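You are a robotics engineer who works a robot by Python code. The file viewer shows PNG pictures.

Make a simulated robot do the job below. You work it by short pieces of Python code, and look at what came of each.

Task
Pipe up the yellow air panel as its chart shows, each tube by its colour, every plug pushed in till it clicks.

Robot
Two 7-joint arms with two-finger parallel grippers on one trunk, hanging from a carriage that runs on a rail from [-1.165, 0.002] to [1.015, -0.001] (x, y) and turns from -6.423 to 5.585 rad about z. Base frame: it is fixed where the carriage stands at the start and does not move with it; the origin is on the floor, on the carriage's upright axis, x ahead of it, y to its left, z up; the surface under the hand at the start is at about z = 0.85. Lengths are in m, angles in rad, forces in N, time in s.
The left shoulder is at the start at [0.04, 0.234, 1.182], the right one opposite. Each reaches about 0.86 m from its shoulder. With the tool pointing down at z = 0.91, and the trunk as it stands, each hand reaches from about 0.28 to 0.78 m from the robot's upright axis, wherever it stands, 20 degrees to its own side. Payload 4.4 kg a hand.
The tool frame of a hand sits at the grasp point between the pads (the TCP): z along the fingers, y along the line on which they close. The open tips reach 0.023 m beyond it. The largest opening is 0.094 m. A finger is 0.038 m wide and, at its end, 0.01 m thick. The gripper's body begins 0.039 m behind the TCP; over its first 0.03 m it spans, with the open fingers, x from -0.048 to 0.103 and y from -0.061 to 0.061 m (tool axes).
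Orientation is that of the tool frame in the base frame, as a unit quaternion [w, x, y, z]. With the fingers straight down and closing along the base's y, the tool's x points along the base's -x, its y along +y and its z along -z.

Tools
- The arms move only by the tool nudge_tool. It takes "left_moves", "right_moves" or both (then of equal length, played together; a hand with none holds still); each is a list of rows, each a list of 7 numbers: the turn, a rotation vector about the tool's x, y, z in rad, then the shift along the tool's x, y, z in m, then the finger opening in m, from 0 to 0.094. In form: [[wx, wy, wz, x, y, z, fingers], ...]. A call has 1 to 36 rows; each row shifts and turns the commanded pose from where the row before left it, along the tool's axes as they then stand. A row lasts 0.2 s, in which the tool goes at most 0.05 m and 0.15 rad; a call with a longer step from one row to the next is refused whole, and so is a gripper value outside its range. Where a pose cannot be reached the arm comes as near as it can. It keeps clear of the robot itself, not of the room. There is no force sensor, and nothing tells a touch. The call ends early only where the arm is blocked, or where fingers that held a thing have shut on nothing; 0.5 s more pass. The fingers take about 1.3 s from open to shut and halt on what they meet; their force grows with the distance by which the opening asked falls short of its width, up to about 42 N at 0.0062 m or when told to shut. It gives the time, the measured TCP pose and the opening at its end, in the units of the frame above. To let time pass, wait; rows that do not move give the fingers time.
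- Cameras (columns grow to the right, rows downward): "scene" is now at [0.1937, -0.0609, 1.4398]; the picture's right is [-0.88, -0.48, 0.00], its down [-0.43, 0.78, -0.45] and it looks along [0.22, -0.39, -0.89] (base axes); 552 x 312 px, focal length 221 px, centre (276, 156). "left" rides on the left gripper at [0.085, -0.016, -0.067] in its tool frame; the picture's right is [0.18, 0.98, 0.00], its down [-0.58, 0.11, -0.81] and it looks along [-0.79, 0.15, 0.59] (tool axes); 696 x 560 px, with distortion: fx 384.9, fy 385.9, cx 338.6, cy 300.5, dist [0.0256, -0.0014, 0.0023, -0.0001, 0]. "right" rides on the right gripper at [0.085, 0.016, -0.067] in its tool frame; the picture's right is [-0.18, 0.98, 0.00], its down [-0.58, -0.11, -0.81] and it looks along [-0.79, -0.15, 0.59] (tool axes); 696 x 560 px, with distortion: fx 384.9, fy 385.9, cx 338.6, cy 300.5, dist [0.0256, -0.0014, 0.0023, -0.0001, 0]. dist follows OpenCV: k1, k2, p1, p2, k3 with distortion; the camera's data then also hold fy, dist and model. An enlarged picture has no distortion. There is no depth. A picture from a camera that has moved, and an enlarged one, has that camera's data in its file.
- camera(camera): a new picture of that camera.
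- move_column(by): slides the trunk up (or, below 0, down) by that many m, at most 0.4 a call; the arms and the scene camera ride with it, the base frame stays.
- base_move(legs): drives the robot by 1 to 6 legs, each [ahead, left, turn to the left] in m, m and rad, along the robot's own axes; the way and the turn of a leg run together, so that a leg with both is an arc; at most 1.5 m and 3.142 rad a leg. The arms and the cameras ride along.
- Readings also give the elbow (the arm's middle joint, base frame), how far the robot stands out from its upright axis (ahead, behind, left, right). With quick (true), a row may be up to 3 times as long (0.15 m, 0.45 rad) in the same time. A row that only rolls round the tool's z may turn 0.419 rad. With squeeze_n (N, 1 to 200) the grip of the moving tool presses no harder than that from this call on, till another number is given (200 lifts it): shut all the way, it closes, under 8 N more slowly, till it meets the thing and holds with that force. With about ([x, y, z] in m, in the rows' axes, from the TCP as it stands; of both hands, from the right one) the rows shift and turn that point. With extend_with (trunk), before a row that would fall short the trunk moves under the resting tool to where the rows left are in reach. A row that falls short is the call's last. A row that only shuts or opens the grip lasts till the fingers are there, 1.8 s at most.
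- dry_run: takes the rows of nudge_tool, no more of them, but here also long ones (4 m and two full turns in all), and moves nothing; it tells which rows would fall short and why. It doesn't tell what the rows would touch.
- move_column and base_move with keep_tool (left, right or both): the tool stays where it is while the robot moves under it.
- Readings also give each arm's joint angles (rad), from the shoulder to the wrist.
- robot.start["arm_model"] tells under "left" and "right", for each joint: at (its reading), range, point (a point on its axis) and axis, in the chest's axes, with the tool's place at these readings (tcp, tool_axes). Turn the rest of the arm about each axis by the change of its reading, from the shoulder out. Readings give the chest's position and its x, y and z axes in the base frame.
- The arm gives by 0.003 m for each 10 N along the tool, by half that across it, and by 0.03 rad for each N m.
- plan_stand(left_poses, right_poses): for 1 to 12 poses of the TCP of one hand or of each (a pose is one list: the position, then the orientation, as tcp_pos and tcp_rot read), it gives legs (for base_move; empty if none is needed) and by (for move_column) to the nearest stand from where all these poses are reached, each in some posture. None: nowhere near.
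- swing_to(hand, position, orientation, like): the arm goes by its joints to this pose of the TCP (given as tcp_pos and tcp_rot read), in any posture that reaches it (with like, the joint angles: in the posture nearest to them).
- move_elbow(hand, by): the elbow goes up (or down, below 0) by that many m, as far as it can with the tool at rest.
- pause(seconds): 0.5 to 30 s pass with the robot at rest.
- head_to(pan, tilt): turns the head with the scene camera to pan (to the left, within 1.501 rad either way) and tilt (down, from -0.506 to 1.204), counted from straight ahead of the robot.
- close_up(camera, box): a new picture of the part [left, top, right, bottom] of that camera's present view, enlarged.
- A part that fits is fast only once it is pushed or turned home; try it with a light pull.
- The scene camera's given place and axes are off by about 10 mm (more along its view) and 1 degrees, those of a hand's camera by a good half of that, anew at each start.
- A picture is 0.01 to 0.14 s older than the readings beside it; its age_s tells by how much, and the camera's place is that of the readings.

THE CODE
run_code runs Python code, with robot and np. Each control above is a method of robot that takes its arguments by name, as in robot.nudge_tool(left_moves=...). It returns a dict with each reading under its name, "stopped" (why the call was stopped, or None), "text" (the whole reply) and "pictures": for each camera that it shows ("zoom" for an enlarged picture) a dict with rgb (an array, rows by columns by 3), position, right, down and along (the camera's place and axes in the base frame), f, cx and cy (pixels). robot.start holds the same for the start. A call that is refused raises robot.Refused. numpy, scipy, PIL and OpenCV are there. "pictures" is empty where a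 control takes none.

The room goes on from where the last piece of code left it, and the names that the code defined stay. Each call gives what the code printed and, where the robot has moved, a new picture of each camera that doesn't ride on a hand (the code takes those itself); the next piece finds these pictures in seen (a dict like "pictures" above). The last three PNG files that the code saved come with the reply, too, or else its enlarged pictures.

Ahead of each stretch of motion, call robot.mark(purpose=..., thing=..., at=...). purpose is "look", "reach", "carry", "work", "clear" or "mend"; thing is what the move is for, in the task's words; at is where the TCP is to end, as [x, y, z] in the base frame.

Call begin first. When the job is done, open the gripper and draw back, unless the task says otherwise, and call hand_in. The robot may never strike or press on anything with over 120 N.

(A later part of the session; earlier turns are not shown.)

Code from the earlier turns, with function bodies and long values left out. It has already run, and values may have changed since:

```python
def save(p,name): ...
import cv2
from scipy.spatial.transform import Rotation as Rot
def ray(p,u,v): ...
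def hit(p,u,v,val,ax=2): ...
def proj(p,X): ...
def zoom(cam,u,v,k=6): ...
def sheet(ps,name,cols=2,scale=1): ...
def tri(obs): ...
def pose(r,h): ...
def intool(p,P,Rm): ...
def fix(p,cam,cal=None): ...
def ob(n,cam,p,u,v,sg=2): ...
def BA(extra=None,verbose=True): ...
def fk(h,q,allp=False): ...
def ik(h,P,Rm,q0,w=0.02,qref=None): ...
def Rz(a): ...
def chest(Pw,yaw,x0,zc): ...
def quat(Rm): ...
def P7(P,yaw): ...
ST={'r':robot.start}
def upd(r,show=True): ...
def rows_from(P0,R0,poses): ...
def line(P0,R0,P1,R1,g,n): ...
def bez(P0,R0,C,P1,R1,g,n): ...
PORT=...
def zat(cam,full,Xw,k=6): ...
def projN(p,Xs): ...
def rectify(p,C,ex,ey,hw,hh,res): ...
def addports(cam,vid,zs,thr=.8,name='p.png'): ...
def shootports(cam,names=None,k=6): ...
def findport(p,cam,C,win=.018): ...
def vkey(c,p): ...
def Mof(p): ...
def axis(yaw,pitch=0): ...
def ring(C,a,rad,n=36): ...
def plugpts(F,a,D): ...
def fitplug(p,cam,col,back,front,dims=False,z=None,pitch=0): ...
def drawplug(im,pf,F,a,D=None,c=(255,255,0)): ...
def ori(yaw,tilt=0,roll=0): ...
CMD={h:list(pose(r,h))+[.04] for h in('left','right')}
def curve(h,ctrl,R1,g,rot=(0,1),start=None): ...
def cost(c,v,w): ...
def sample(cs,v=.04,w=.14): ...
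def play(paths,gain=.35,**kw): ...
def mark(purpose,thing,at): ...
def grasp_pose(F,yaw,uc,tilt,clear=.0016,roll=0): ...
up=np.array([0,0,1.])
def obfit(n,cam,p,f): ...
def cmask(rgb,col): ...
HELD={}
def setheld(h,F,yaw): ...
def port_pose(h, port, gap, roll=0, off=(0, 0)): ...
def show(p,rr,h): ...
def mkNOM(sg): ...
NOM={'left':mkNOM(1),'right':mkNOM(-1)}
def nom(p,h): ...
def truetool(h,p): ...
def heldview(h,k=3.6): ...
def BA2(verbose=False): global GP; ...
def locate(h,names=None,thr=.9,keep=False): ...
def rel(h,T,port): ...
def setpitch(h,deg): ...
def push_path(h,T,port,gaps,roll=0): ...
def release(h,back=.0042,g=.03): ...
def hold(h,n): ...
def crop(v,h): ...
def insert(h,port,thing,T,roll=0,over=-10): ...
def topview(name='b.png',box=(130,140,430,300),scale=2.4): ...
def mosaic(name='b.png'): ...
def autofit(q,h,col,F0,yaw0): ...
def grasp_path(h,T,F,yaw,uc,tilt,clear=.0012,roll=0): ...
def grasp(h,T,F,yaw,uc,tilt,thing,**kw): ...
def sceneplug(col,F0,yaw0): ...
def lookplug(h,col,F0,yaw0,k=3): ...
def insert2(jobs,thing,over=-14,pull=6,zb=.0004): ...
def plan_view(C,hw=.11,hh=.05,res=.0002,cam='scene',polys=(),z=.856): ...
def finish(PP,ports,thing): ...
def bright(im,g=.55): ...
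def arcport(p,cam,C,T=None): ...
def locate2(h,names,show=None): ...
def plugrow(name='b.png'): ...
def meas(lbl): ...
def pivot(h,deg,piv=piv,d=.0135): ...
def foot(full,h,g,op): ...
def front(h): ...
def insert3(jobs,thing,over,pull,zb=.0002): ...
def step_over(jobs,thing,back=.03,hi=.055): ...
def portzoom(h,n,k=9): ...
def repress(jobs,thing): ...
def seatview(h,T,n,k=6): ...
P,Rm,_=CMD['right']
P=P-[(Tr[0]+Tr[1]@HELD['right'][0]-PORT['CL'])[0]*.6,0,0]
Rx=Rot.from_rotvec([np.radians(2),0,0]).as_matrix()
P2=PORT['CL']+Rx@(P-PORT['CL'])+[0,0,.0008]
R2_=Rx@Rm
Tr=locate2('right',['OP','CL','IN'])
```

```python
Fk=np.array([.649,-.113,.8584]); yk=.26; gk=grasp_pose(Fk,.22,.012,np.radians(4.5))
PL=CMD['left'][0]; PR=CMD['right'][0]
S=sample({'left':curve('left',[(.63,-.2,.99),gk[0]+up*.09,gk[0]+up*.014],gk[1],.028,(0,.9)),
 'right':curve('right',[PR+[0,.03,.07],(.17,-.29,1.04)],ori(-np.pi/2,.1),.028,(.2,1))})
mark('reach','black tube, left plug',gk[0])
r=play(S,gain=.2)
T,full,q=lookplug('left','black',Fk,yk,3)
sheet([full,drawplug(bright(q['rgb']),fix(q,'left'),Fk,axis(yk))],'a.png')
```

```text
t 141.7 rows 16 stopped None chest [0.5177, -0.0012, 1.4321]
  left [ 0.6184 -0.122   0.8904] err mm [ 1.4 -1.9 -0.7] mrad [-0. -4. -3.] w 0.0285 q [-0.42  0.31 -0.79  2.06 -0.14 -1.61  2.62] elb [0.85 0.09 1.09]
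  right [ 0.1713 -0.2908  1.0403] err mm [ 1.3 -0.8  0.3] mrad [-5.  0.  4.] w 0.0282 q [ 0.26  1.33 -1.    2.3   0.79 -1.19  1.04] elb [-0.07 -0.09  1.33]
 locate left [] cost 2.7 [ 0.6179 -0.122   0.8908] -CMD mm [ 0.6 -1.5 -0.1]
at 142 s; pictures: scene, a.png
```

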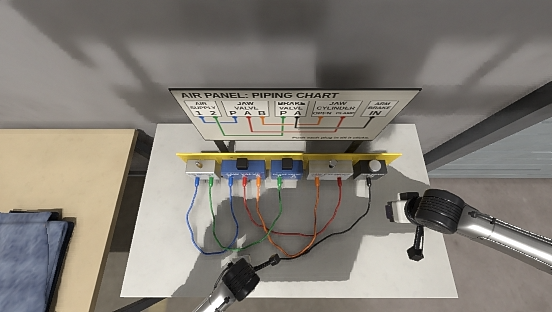

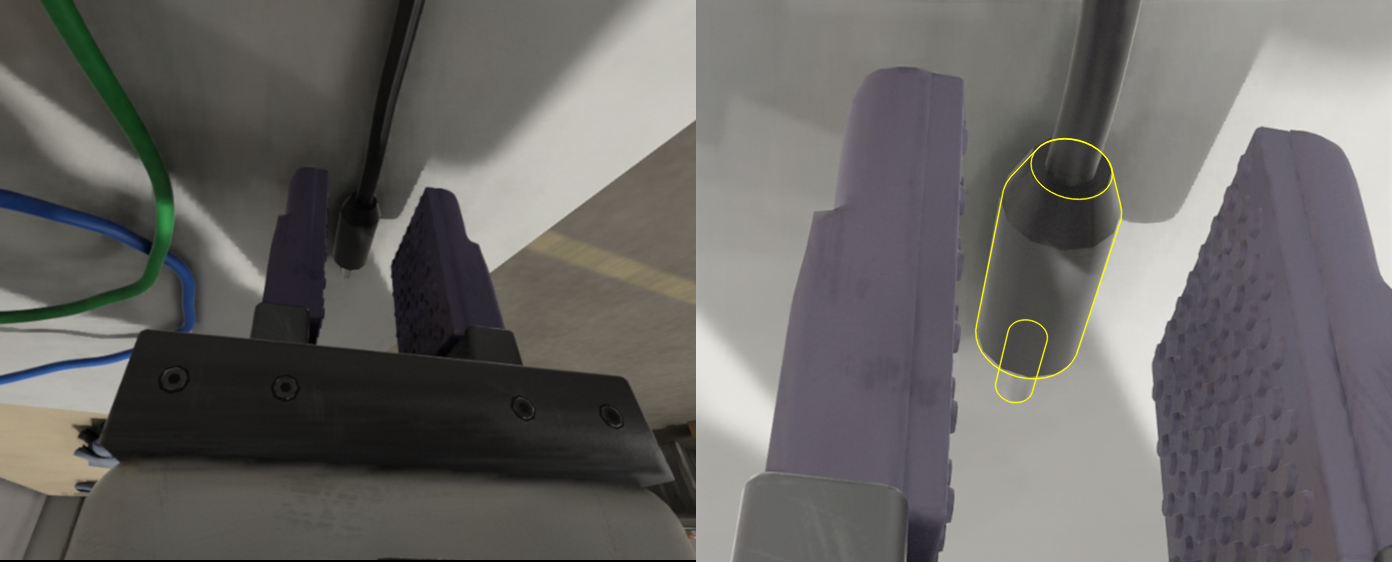

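```python
v=grasp('left',T,Fk,.25,.012,4.5,'black tube, left plug',clear=.001)
assert .012<ST['r']['left_grip_width']<.016
pl=port_pose('left','BA',.024,-.16); PL=CMD['left'][0]
mark('carry','black tube to brake valve A',pl[0])
r=play(sample({'left':curve('left',[PL+[-.04,-.03,.14],(.45,-.28,1.03),pl[0]],pl[1],0.,(.1,.88))}),gain=.2)
vl=heldview('left'); sheet([vl[0],bright(vl[2])],'a.png'); mosaic()
Tl=locate2('left',['JB','BA','OP','CL'],'c.png'); rel('left',Tl,'BA');
```

```text
t 144.0 rows 3 stopped None chest [0.5177, -0.0011, 1.432]
  left [ 0.6186 -0.12    0.8761] err mm [ 1.6  0.4 -0.5] mrad [ 2.  7. -0.] w 0.0133 q [-0.44  0.3  -0.78  2.01 -0.13 -1.56  2.64] elb [0.85 0.1  1.09]
 locate left [] cost 2.0 [ 0.6183 -0.1197  0.8765] -CMD mm [0.7 0.6 0.1]
  wanted [ 0.6173 -0.1211  0.8765] got-wanted mm [1.  1.4 0. ]
  held (array([-0.0306, -0.    ,  0.0205]), array([-0.9969,  0.    ,  0.0785]))
t 147.9 rows 18 stopped None chest [0.5191, 0.0003, 1.4317]
  left [ 0.4527 -0.3699  0.9291] err mm [ 1.4 -0.7  0.5] mrad [-1. -1.  5.] w 0.0133 q [ 0.25 -0.14 -0.88  1.42 -0.06 -1.76  0.86] elb [ 0.68 -0.15  1.08]
 locate left [] cost 0.4 [ 0.4527 -0.37    0.9292] -CMD mm [ 1.1 -0.6  0.5]
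 locate2 left ['JB', 'OP'] cost 1.9 [ 0.4522 -0.3707  0.9295] -CMD mm [ 0.6 -1.4  0.8]
  left BA tip-port mm [1.1 8.5 1. ] gap 22.5 axis [ 0.005 -1.     0.001]
at 148 s; pictures: scene, a.png, b.png, c.png
```

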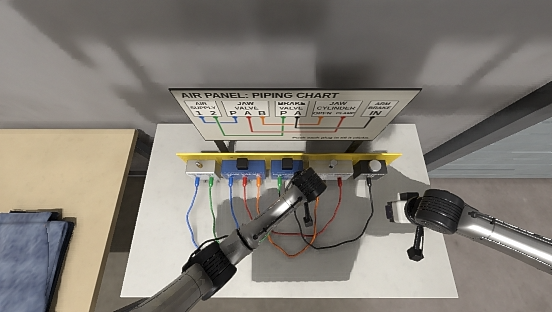

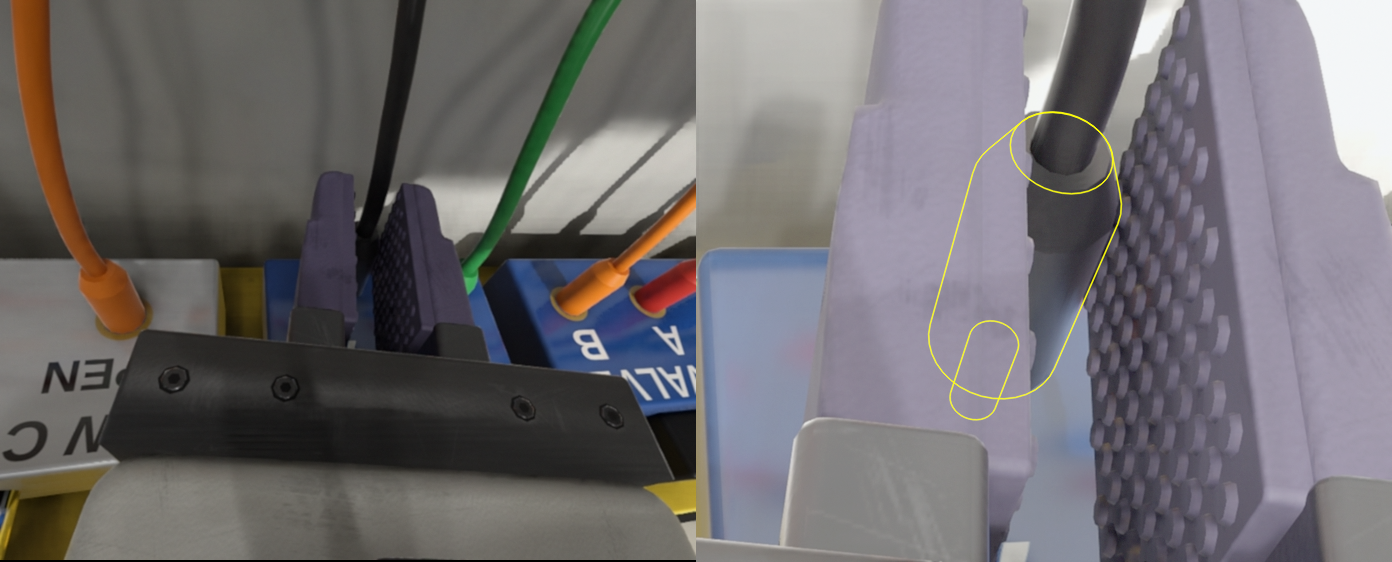

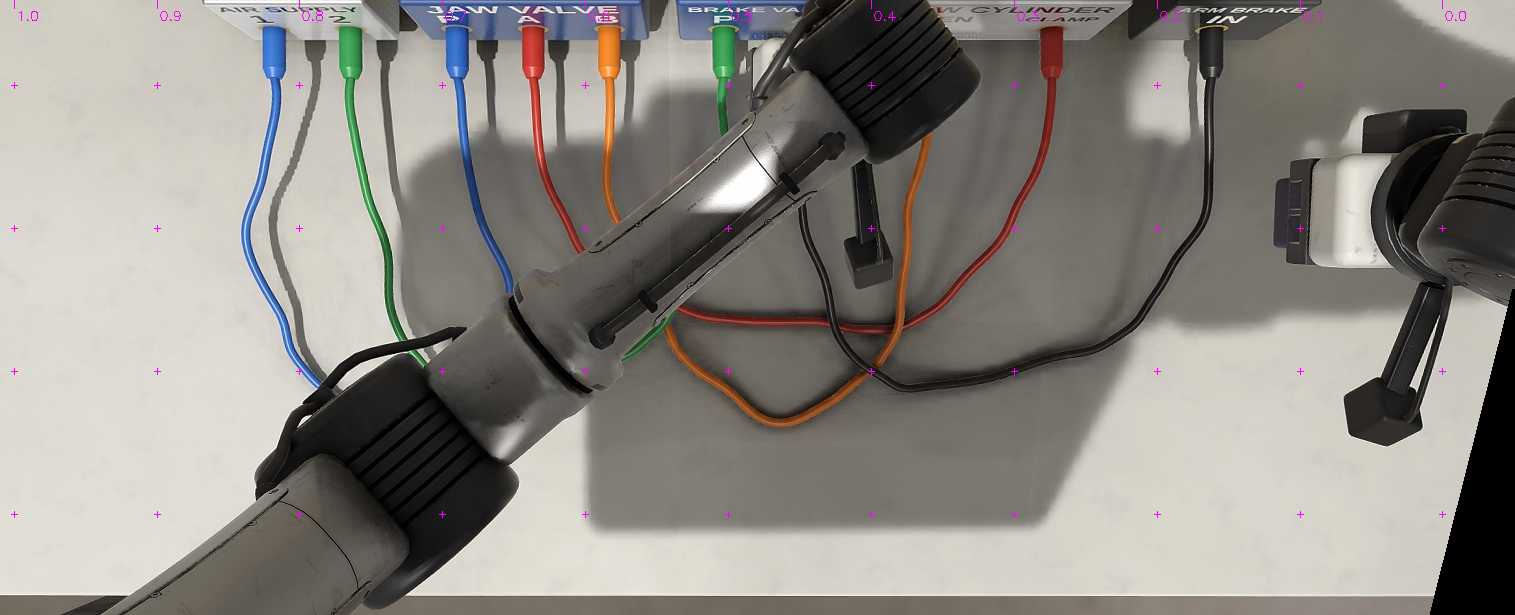

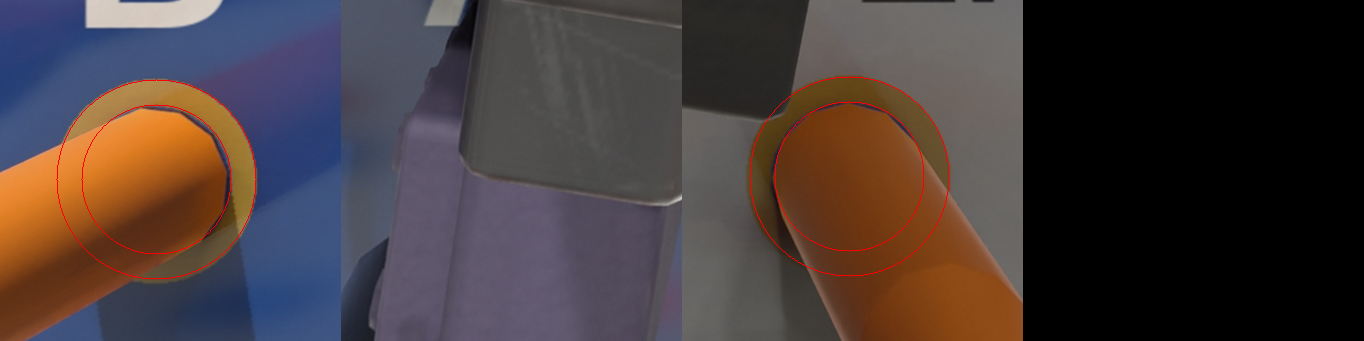

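```python
PP=insert3({'left':('BA',Tl,-.16,['JB','OP'])},'black plug into brake valve A',-11,2.5,zb=.0005)
```

```text
t 149.3 rows 4 stopped None chest [0.5187, -0.0007, 1.4322]
  left [ 0.4516 -0.3836  0.9287] err mm [0.9 1.2 0.4] mrad [ 1. -4.  2.] w 0.0133 q [ 0.28 -0.15 -0.87  1.38 -0.05 -1.74  0.84] elb [ 0.67 -0.16  1.09]
 locate left [] cost 0.4 [ 0.4514 -0.3835  0.9287] -CMD mm [0.6 1.3 0.4]
 locate2 left ['JB', 'OP'] cost 1.3 [ 0.4515 -0.383   0.9285] -CMD mm [0.8 1.8 0.2]
  left BA tip-port mm [ 0.1 -3.8 -0.2] gap 10.2 axis [-0.002 -1.    -0.003]
t 150.2 rows 4 stopped None chest [0.5187, 0.002, 1.4335]
  left [ 0.4524 -0.3919  0.9284] err mm [ 1.7 10.9  0.1] mrad [14. -2.  1.] w 0.0133 q [ 0.34 -0.14 -0.91  1.34  0.03 -1.74  0.88] elb [ 0.68 -0.18  1.09]
 locate left [] cost 3.5 [ 0.4516 -0.3919  0.9285] -CMD mm [ 0.9 10.9  0.2]
 locate2 left ['JB', 'OP'] cost 4.1 [ 0.4515 -0.3926  0.9286] -CMD mm [ 0.7 10.2  0.3]
  left BA tip-port mm [  0.1 -13.2  -0.7] gap 0.8 axis [-0.002 -1.    -0.016]
t 151.0 rows 2 stopped None chest [0.5193, -0.0017, 1.4306]
  left [ 0.4527 -0.3914  0.9279] err mm [ 2.  -2.1 -0.4] mrad [ 0.  0. -3.] w 0.0133 q [ 0.32 -0.13 -0.91  1.36  0.02 -1.73  0.88] elb [ 0.68 -0.17  1.09]
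 locate left [] cost 2.4 [ 0.4522 -0.3915  0.9283] -CMD mm [ 1.5 -2.2 -0. ]
 locate2 left ['JB', 'OP'] cost 3.6 [ 0.4517 -0.3924  0.9281] -CMD mm [ 0.9 -3.1 -0.2]
  left BA tip-port mm [  0.1 -13.2  -0.6] gap 0.8 axis [-0.005 -1.    -0.001]
at 151 s; pictures: scene, a.png
```

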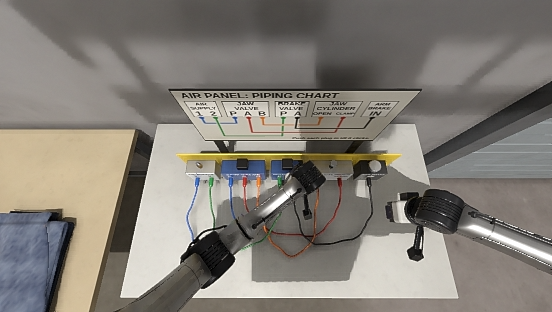

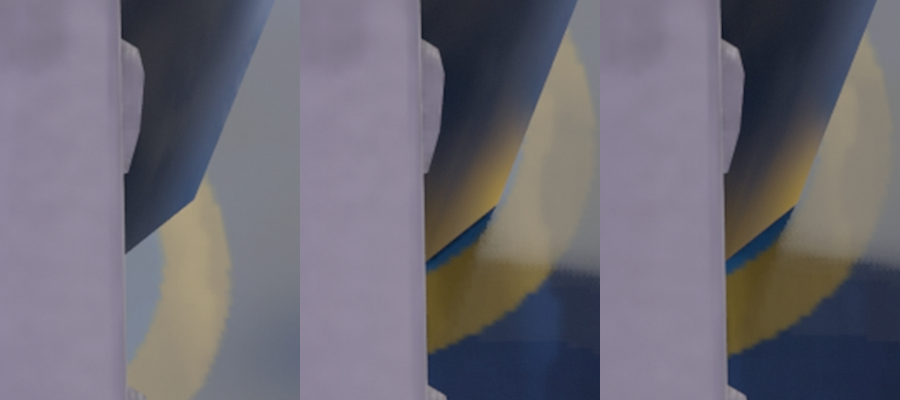

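```python
P,Rm,_=CMD['left']; P=P+[.0013,-.0028,.0008]
mark('work','black plug into brake valve A',P)
play({'left':[(P+[0,g*.001,0],Rm,0.) for g in(-4,-9,-12,-12,-6,-1)]+[(P+[0,-.001,0],Rm,.028)]},gain=.2)
Tl=locate2('left',['JB','BA','OP']); sheet([seatview('left',Tl,'BA'),portzoom('left','BA')],'a.png')
```

```text
t 153.1 rows 7 stopped None chest [0.5173, -0.0002, 1.4325]
  left [ 0.4526 -0.3935  0.9281] err mm [ 0.6 -0.4 -1. ] mrad [ 3.  0. -2.] w 0.0283 q [ 0.32 -0.13 -0.91  1.36  0.02 -1.74  0.87] elb [ 0.68 -0.17  1.09]
 locate left [] cost 2.7 [ 0.452  -0.3931  0.9282] -CMD mm [-0.2  0.  -0.7]
 locate2 left ['JB', 'BA', 'OP'] cost 4.5 [ 0.4524 -0.393   0.9292] -CMD mm [0.3 0.2 0.3]
at 153 s; pictures: scene, a.png
```

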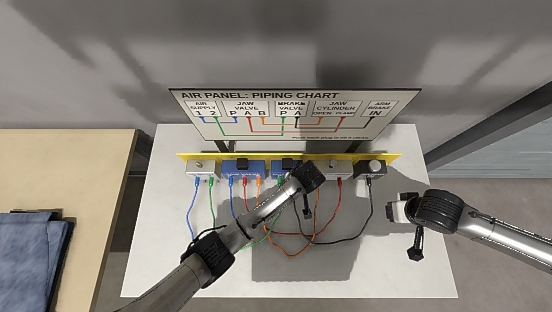

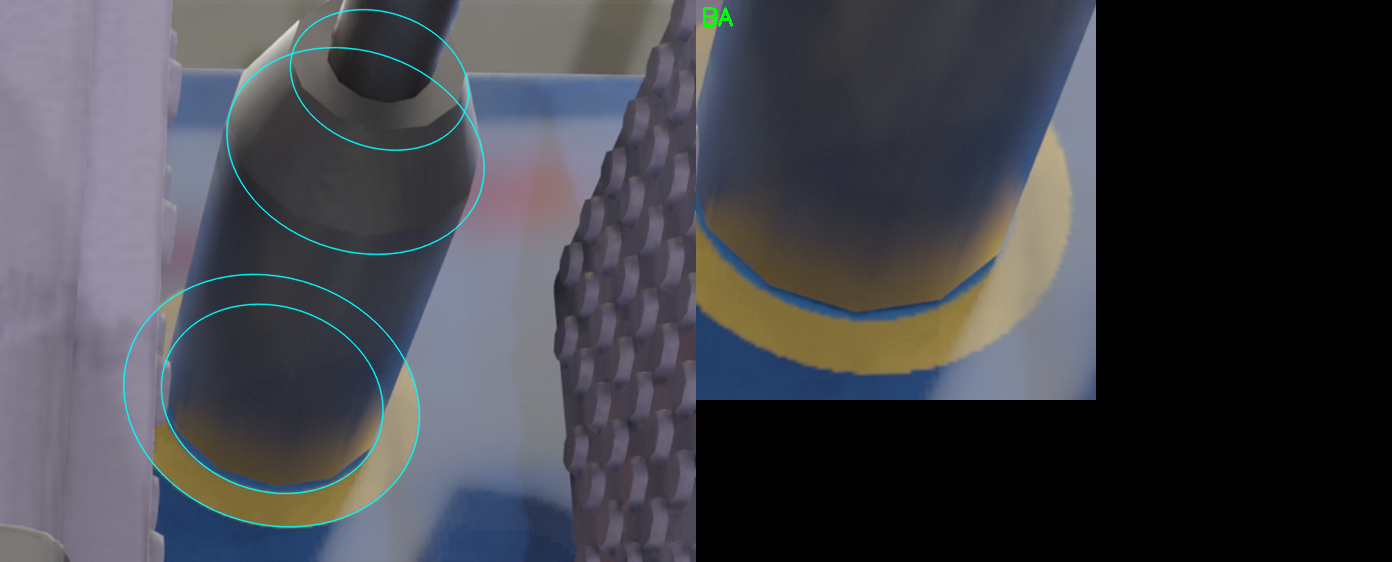

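```python
P,Rm,_=CMD['left']; P=P-[.0004,0,0]
Rxb=Rot.from_rotvec([-np.radians(2),0,0]).as_matrix(); P1=PORT['BA']+Rxb@(P-PORT['BA'])+[0,-.002,-.001]; R1_=Rxb@Rm
P2=PORT['BA']+Rx@(P1-PORT['BA'])+[0,0,.0008]
mark('mend','black plug in brake valve A',P2)
play({'left':[(P1,R1_,.028),(P1,R1_,0.)]+[(P2+[0,g*.001,0],Rm,0.) for g in(-2,-7,-10.5,-10.5,-6,-1.5)]+[(P2+[0,-.0012,0],Rm,.028)]},gain=.2)
Tl=locate2('left',['JB','BA','OP']); sheet([seatview('left',Tl,'BA'),portzoom('left','BA')],'a.png')
```

```text
t 155.9 rows 9 stopped None chest [0.5173, -0.0001, 1.4325]
  left [ 0.4505 -0.3969  0.929 ] err mm [-1.3 -0.5  0.4] mrad [ 2. -3. -0.] w 0.0283 q [ 0.33 -0.14 -0.9   1.34  0.01 -1.73  0.87] elb [ 0.68 -0.18  1.09]
 locate left [] cost 4.8 [ 0.4504 -0.396   0.9288] -CMD mm [-1.1  0.5  0.1]
 locate2 left ['JB', 'BA', 'OP'] cost 4.7 [ 0.4501 -0.3961  0.929 ] -CMD mm [-1.4  0.4  0.3]
at 156 s; pictures: scene, a.png
```

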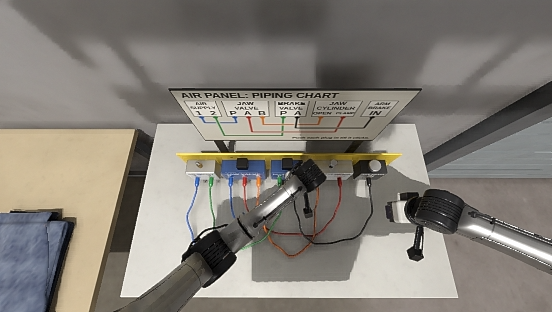

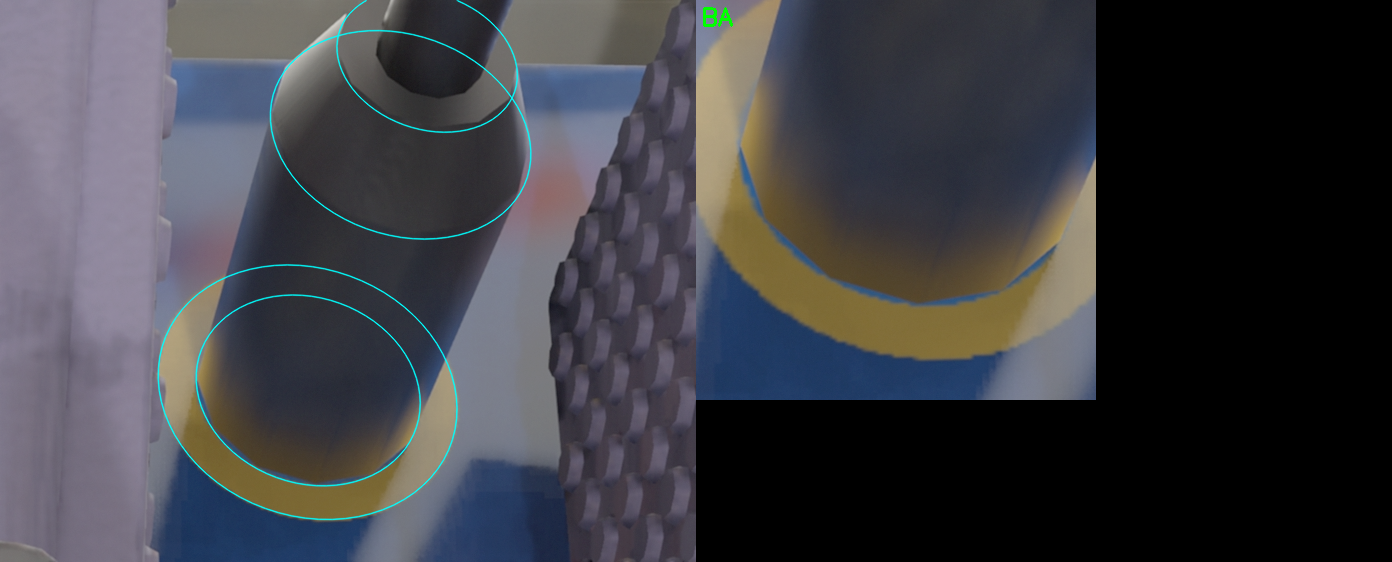

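```python
PL=CMD['left'][0]; end=(.80,-.26,1.06)
S=sample({'left':curve('left',[PL+[-.02,.08,.11],(.55,-.28,1.07),end],ori(-np.pi/2,.05),.028,(.15,.9))})['left']
S=[(P,Rm,.028 if P[2]<.98 else .08) for P,Rm,g in S]
mark('clear','air panel',end)
r=play({'left':S,'right':[(CMD['right'][0],CMD['right'][1],.08)]})
plugrow('b.png'); mosaic('c.png'); topview('a.png',(150,80,410,275),2.6);
```

```text
t 159.2 rows 14 stopped None chest [0.5172, -0.0002, 1.4324]
  left [ 0.8012 -0.2609  1.0603] err mm [ 1.2 -0.9  0.3] mrad [-1.  3. -0.] w 0.0796 q [ 0.51  1.2  -1.25  2.44  0.77 -1.4   1.23] elb [ 1.09 -0.12  1.29]
  right [ 0.1707 -0.2893  1.0406] err mm [0.4 0.9 0.5] mrad [-2.  2.  2.] w 0.0797 q [ 0.27  1.33 -1.    2.3   0.79 -1.19  1.04] elb [-0.07 -0.09  1.33]
at 159 s; pictures: scene, b.png, c.png, a.png
```

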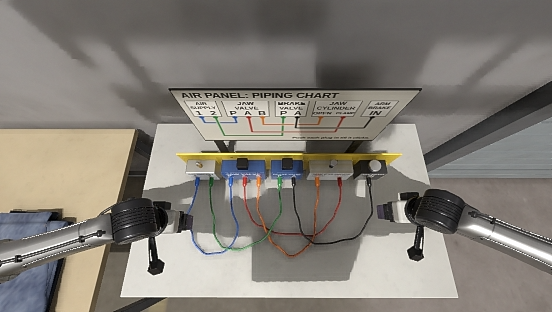

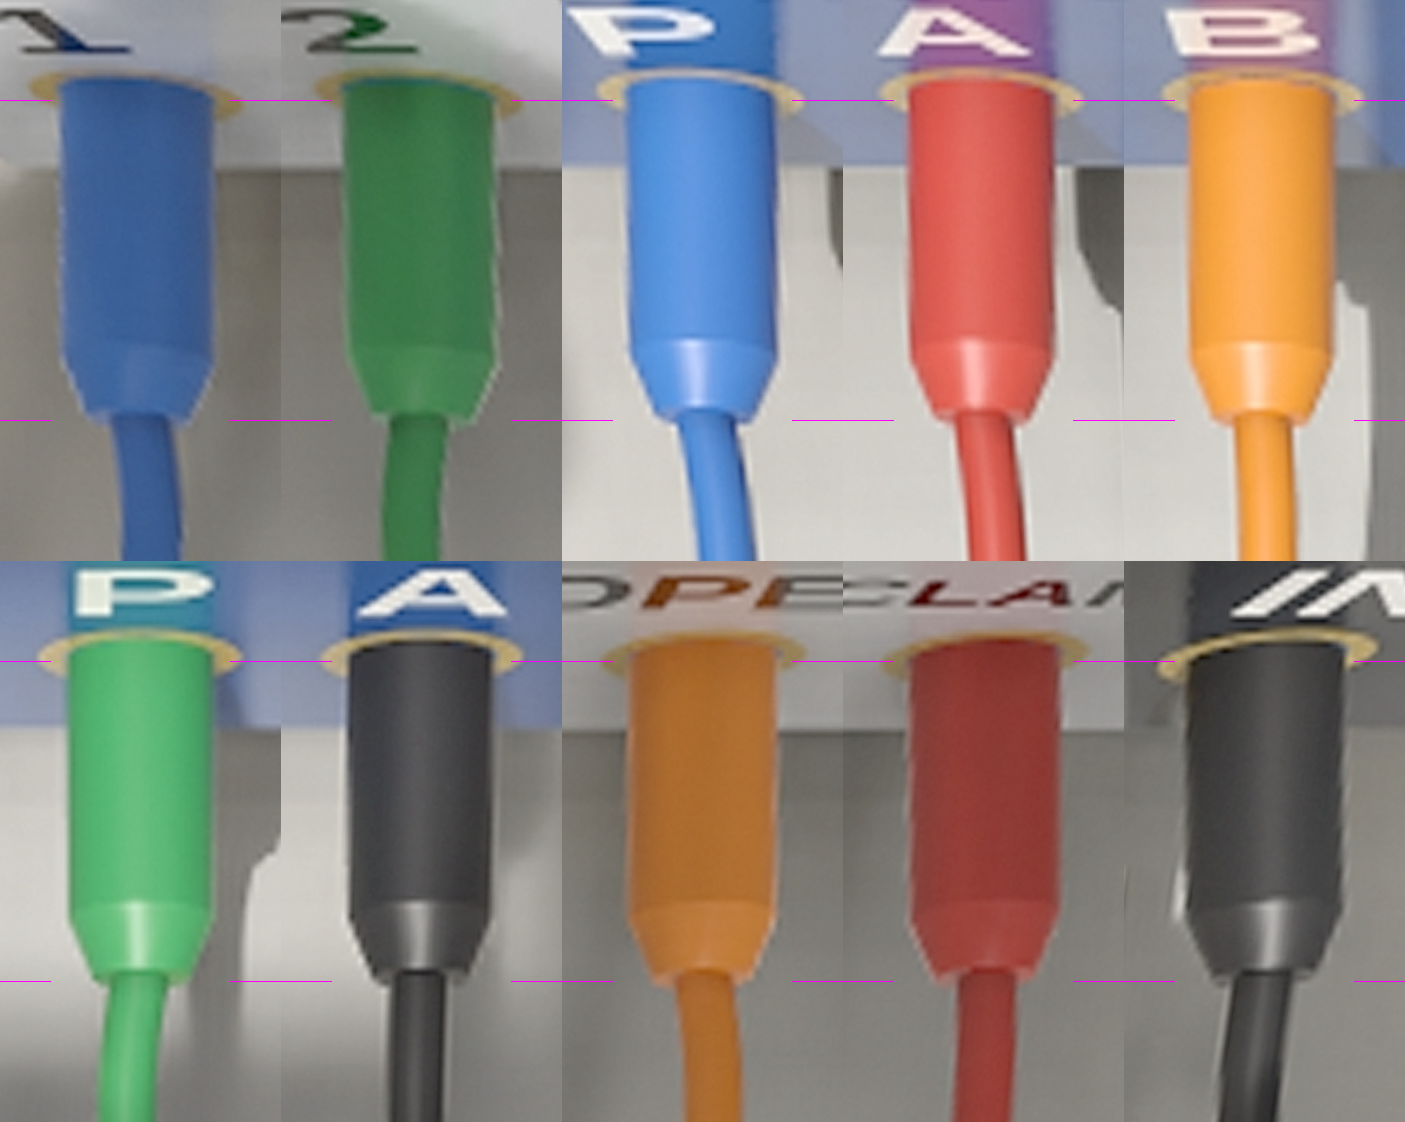

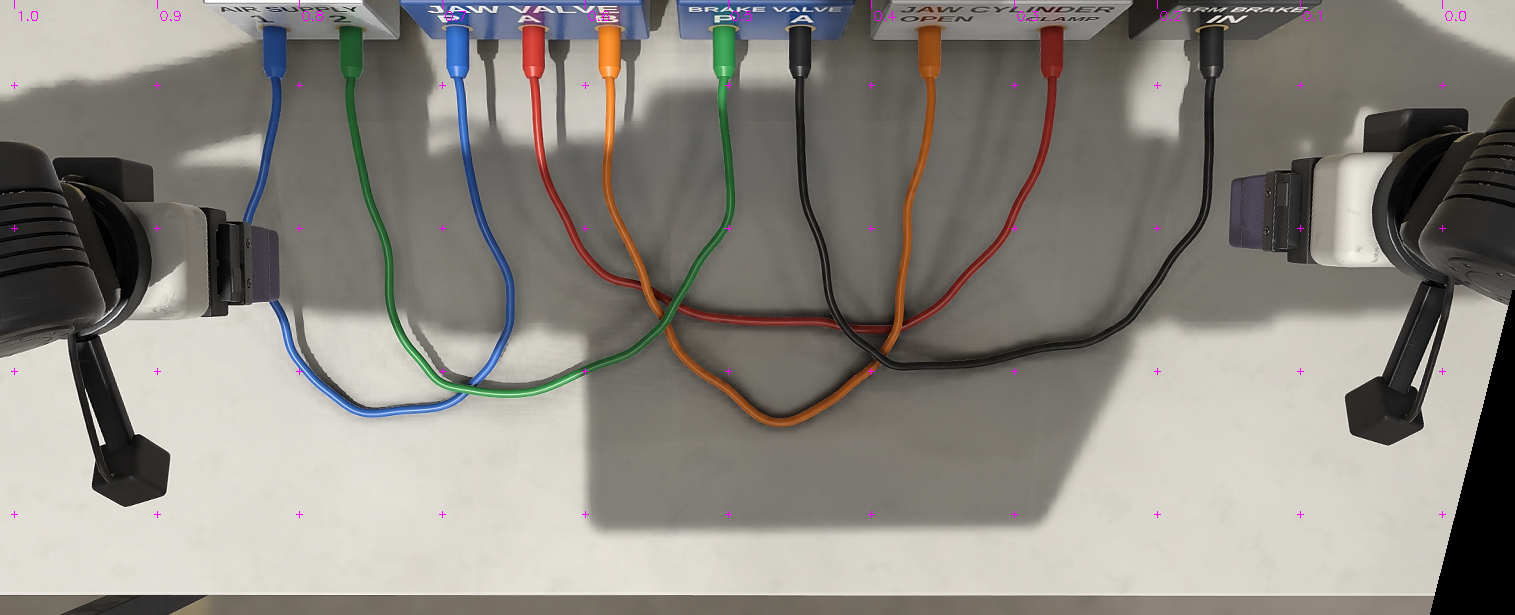

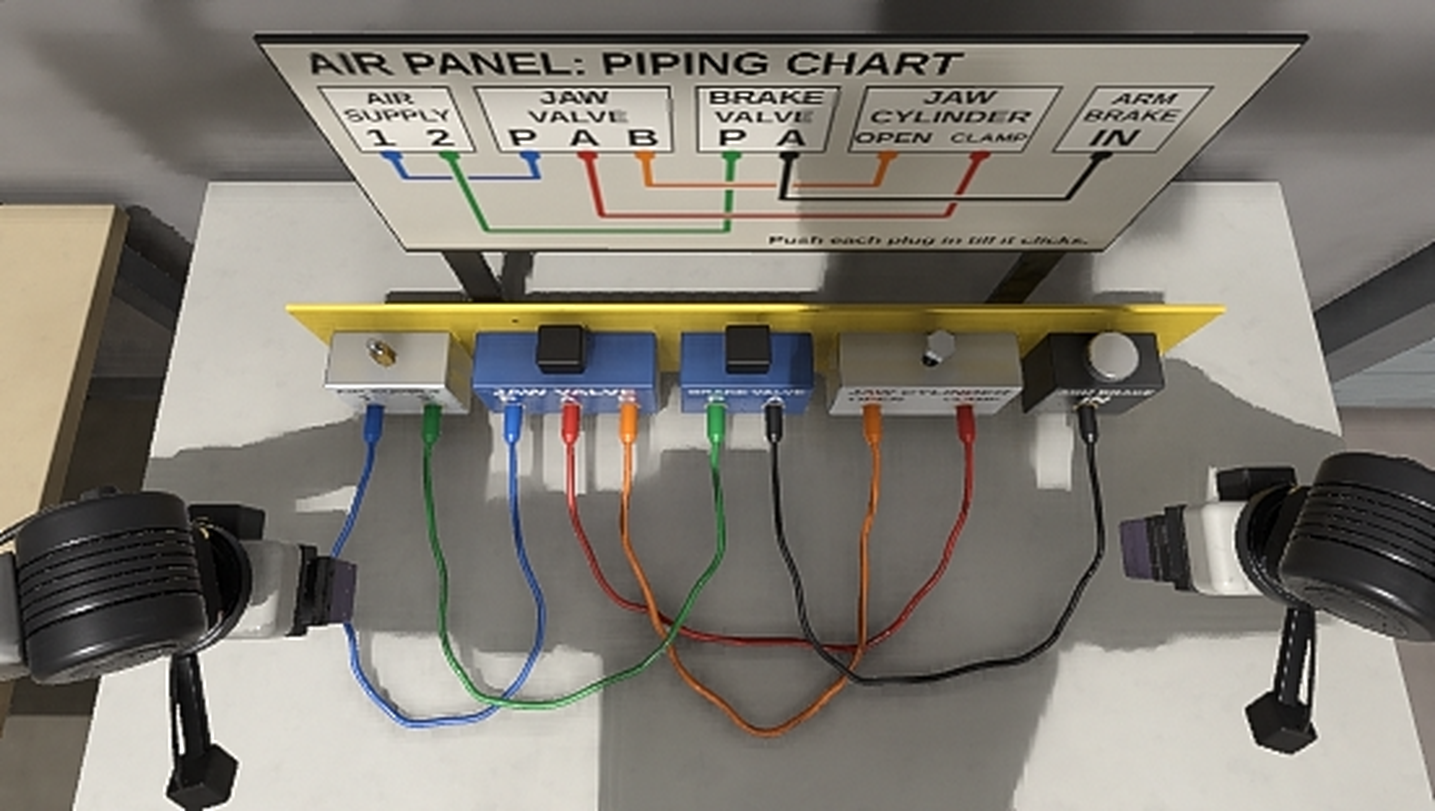

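Request:
hand_in()

```text
Handed in.
```

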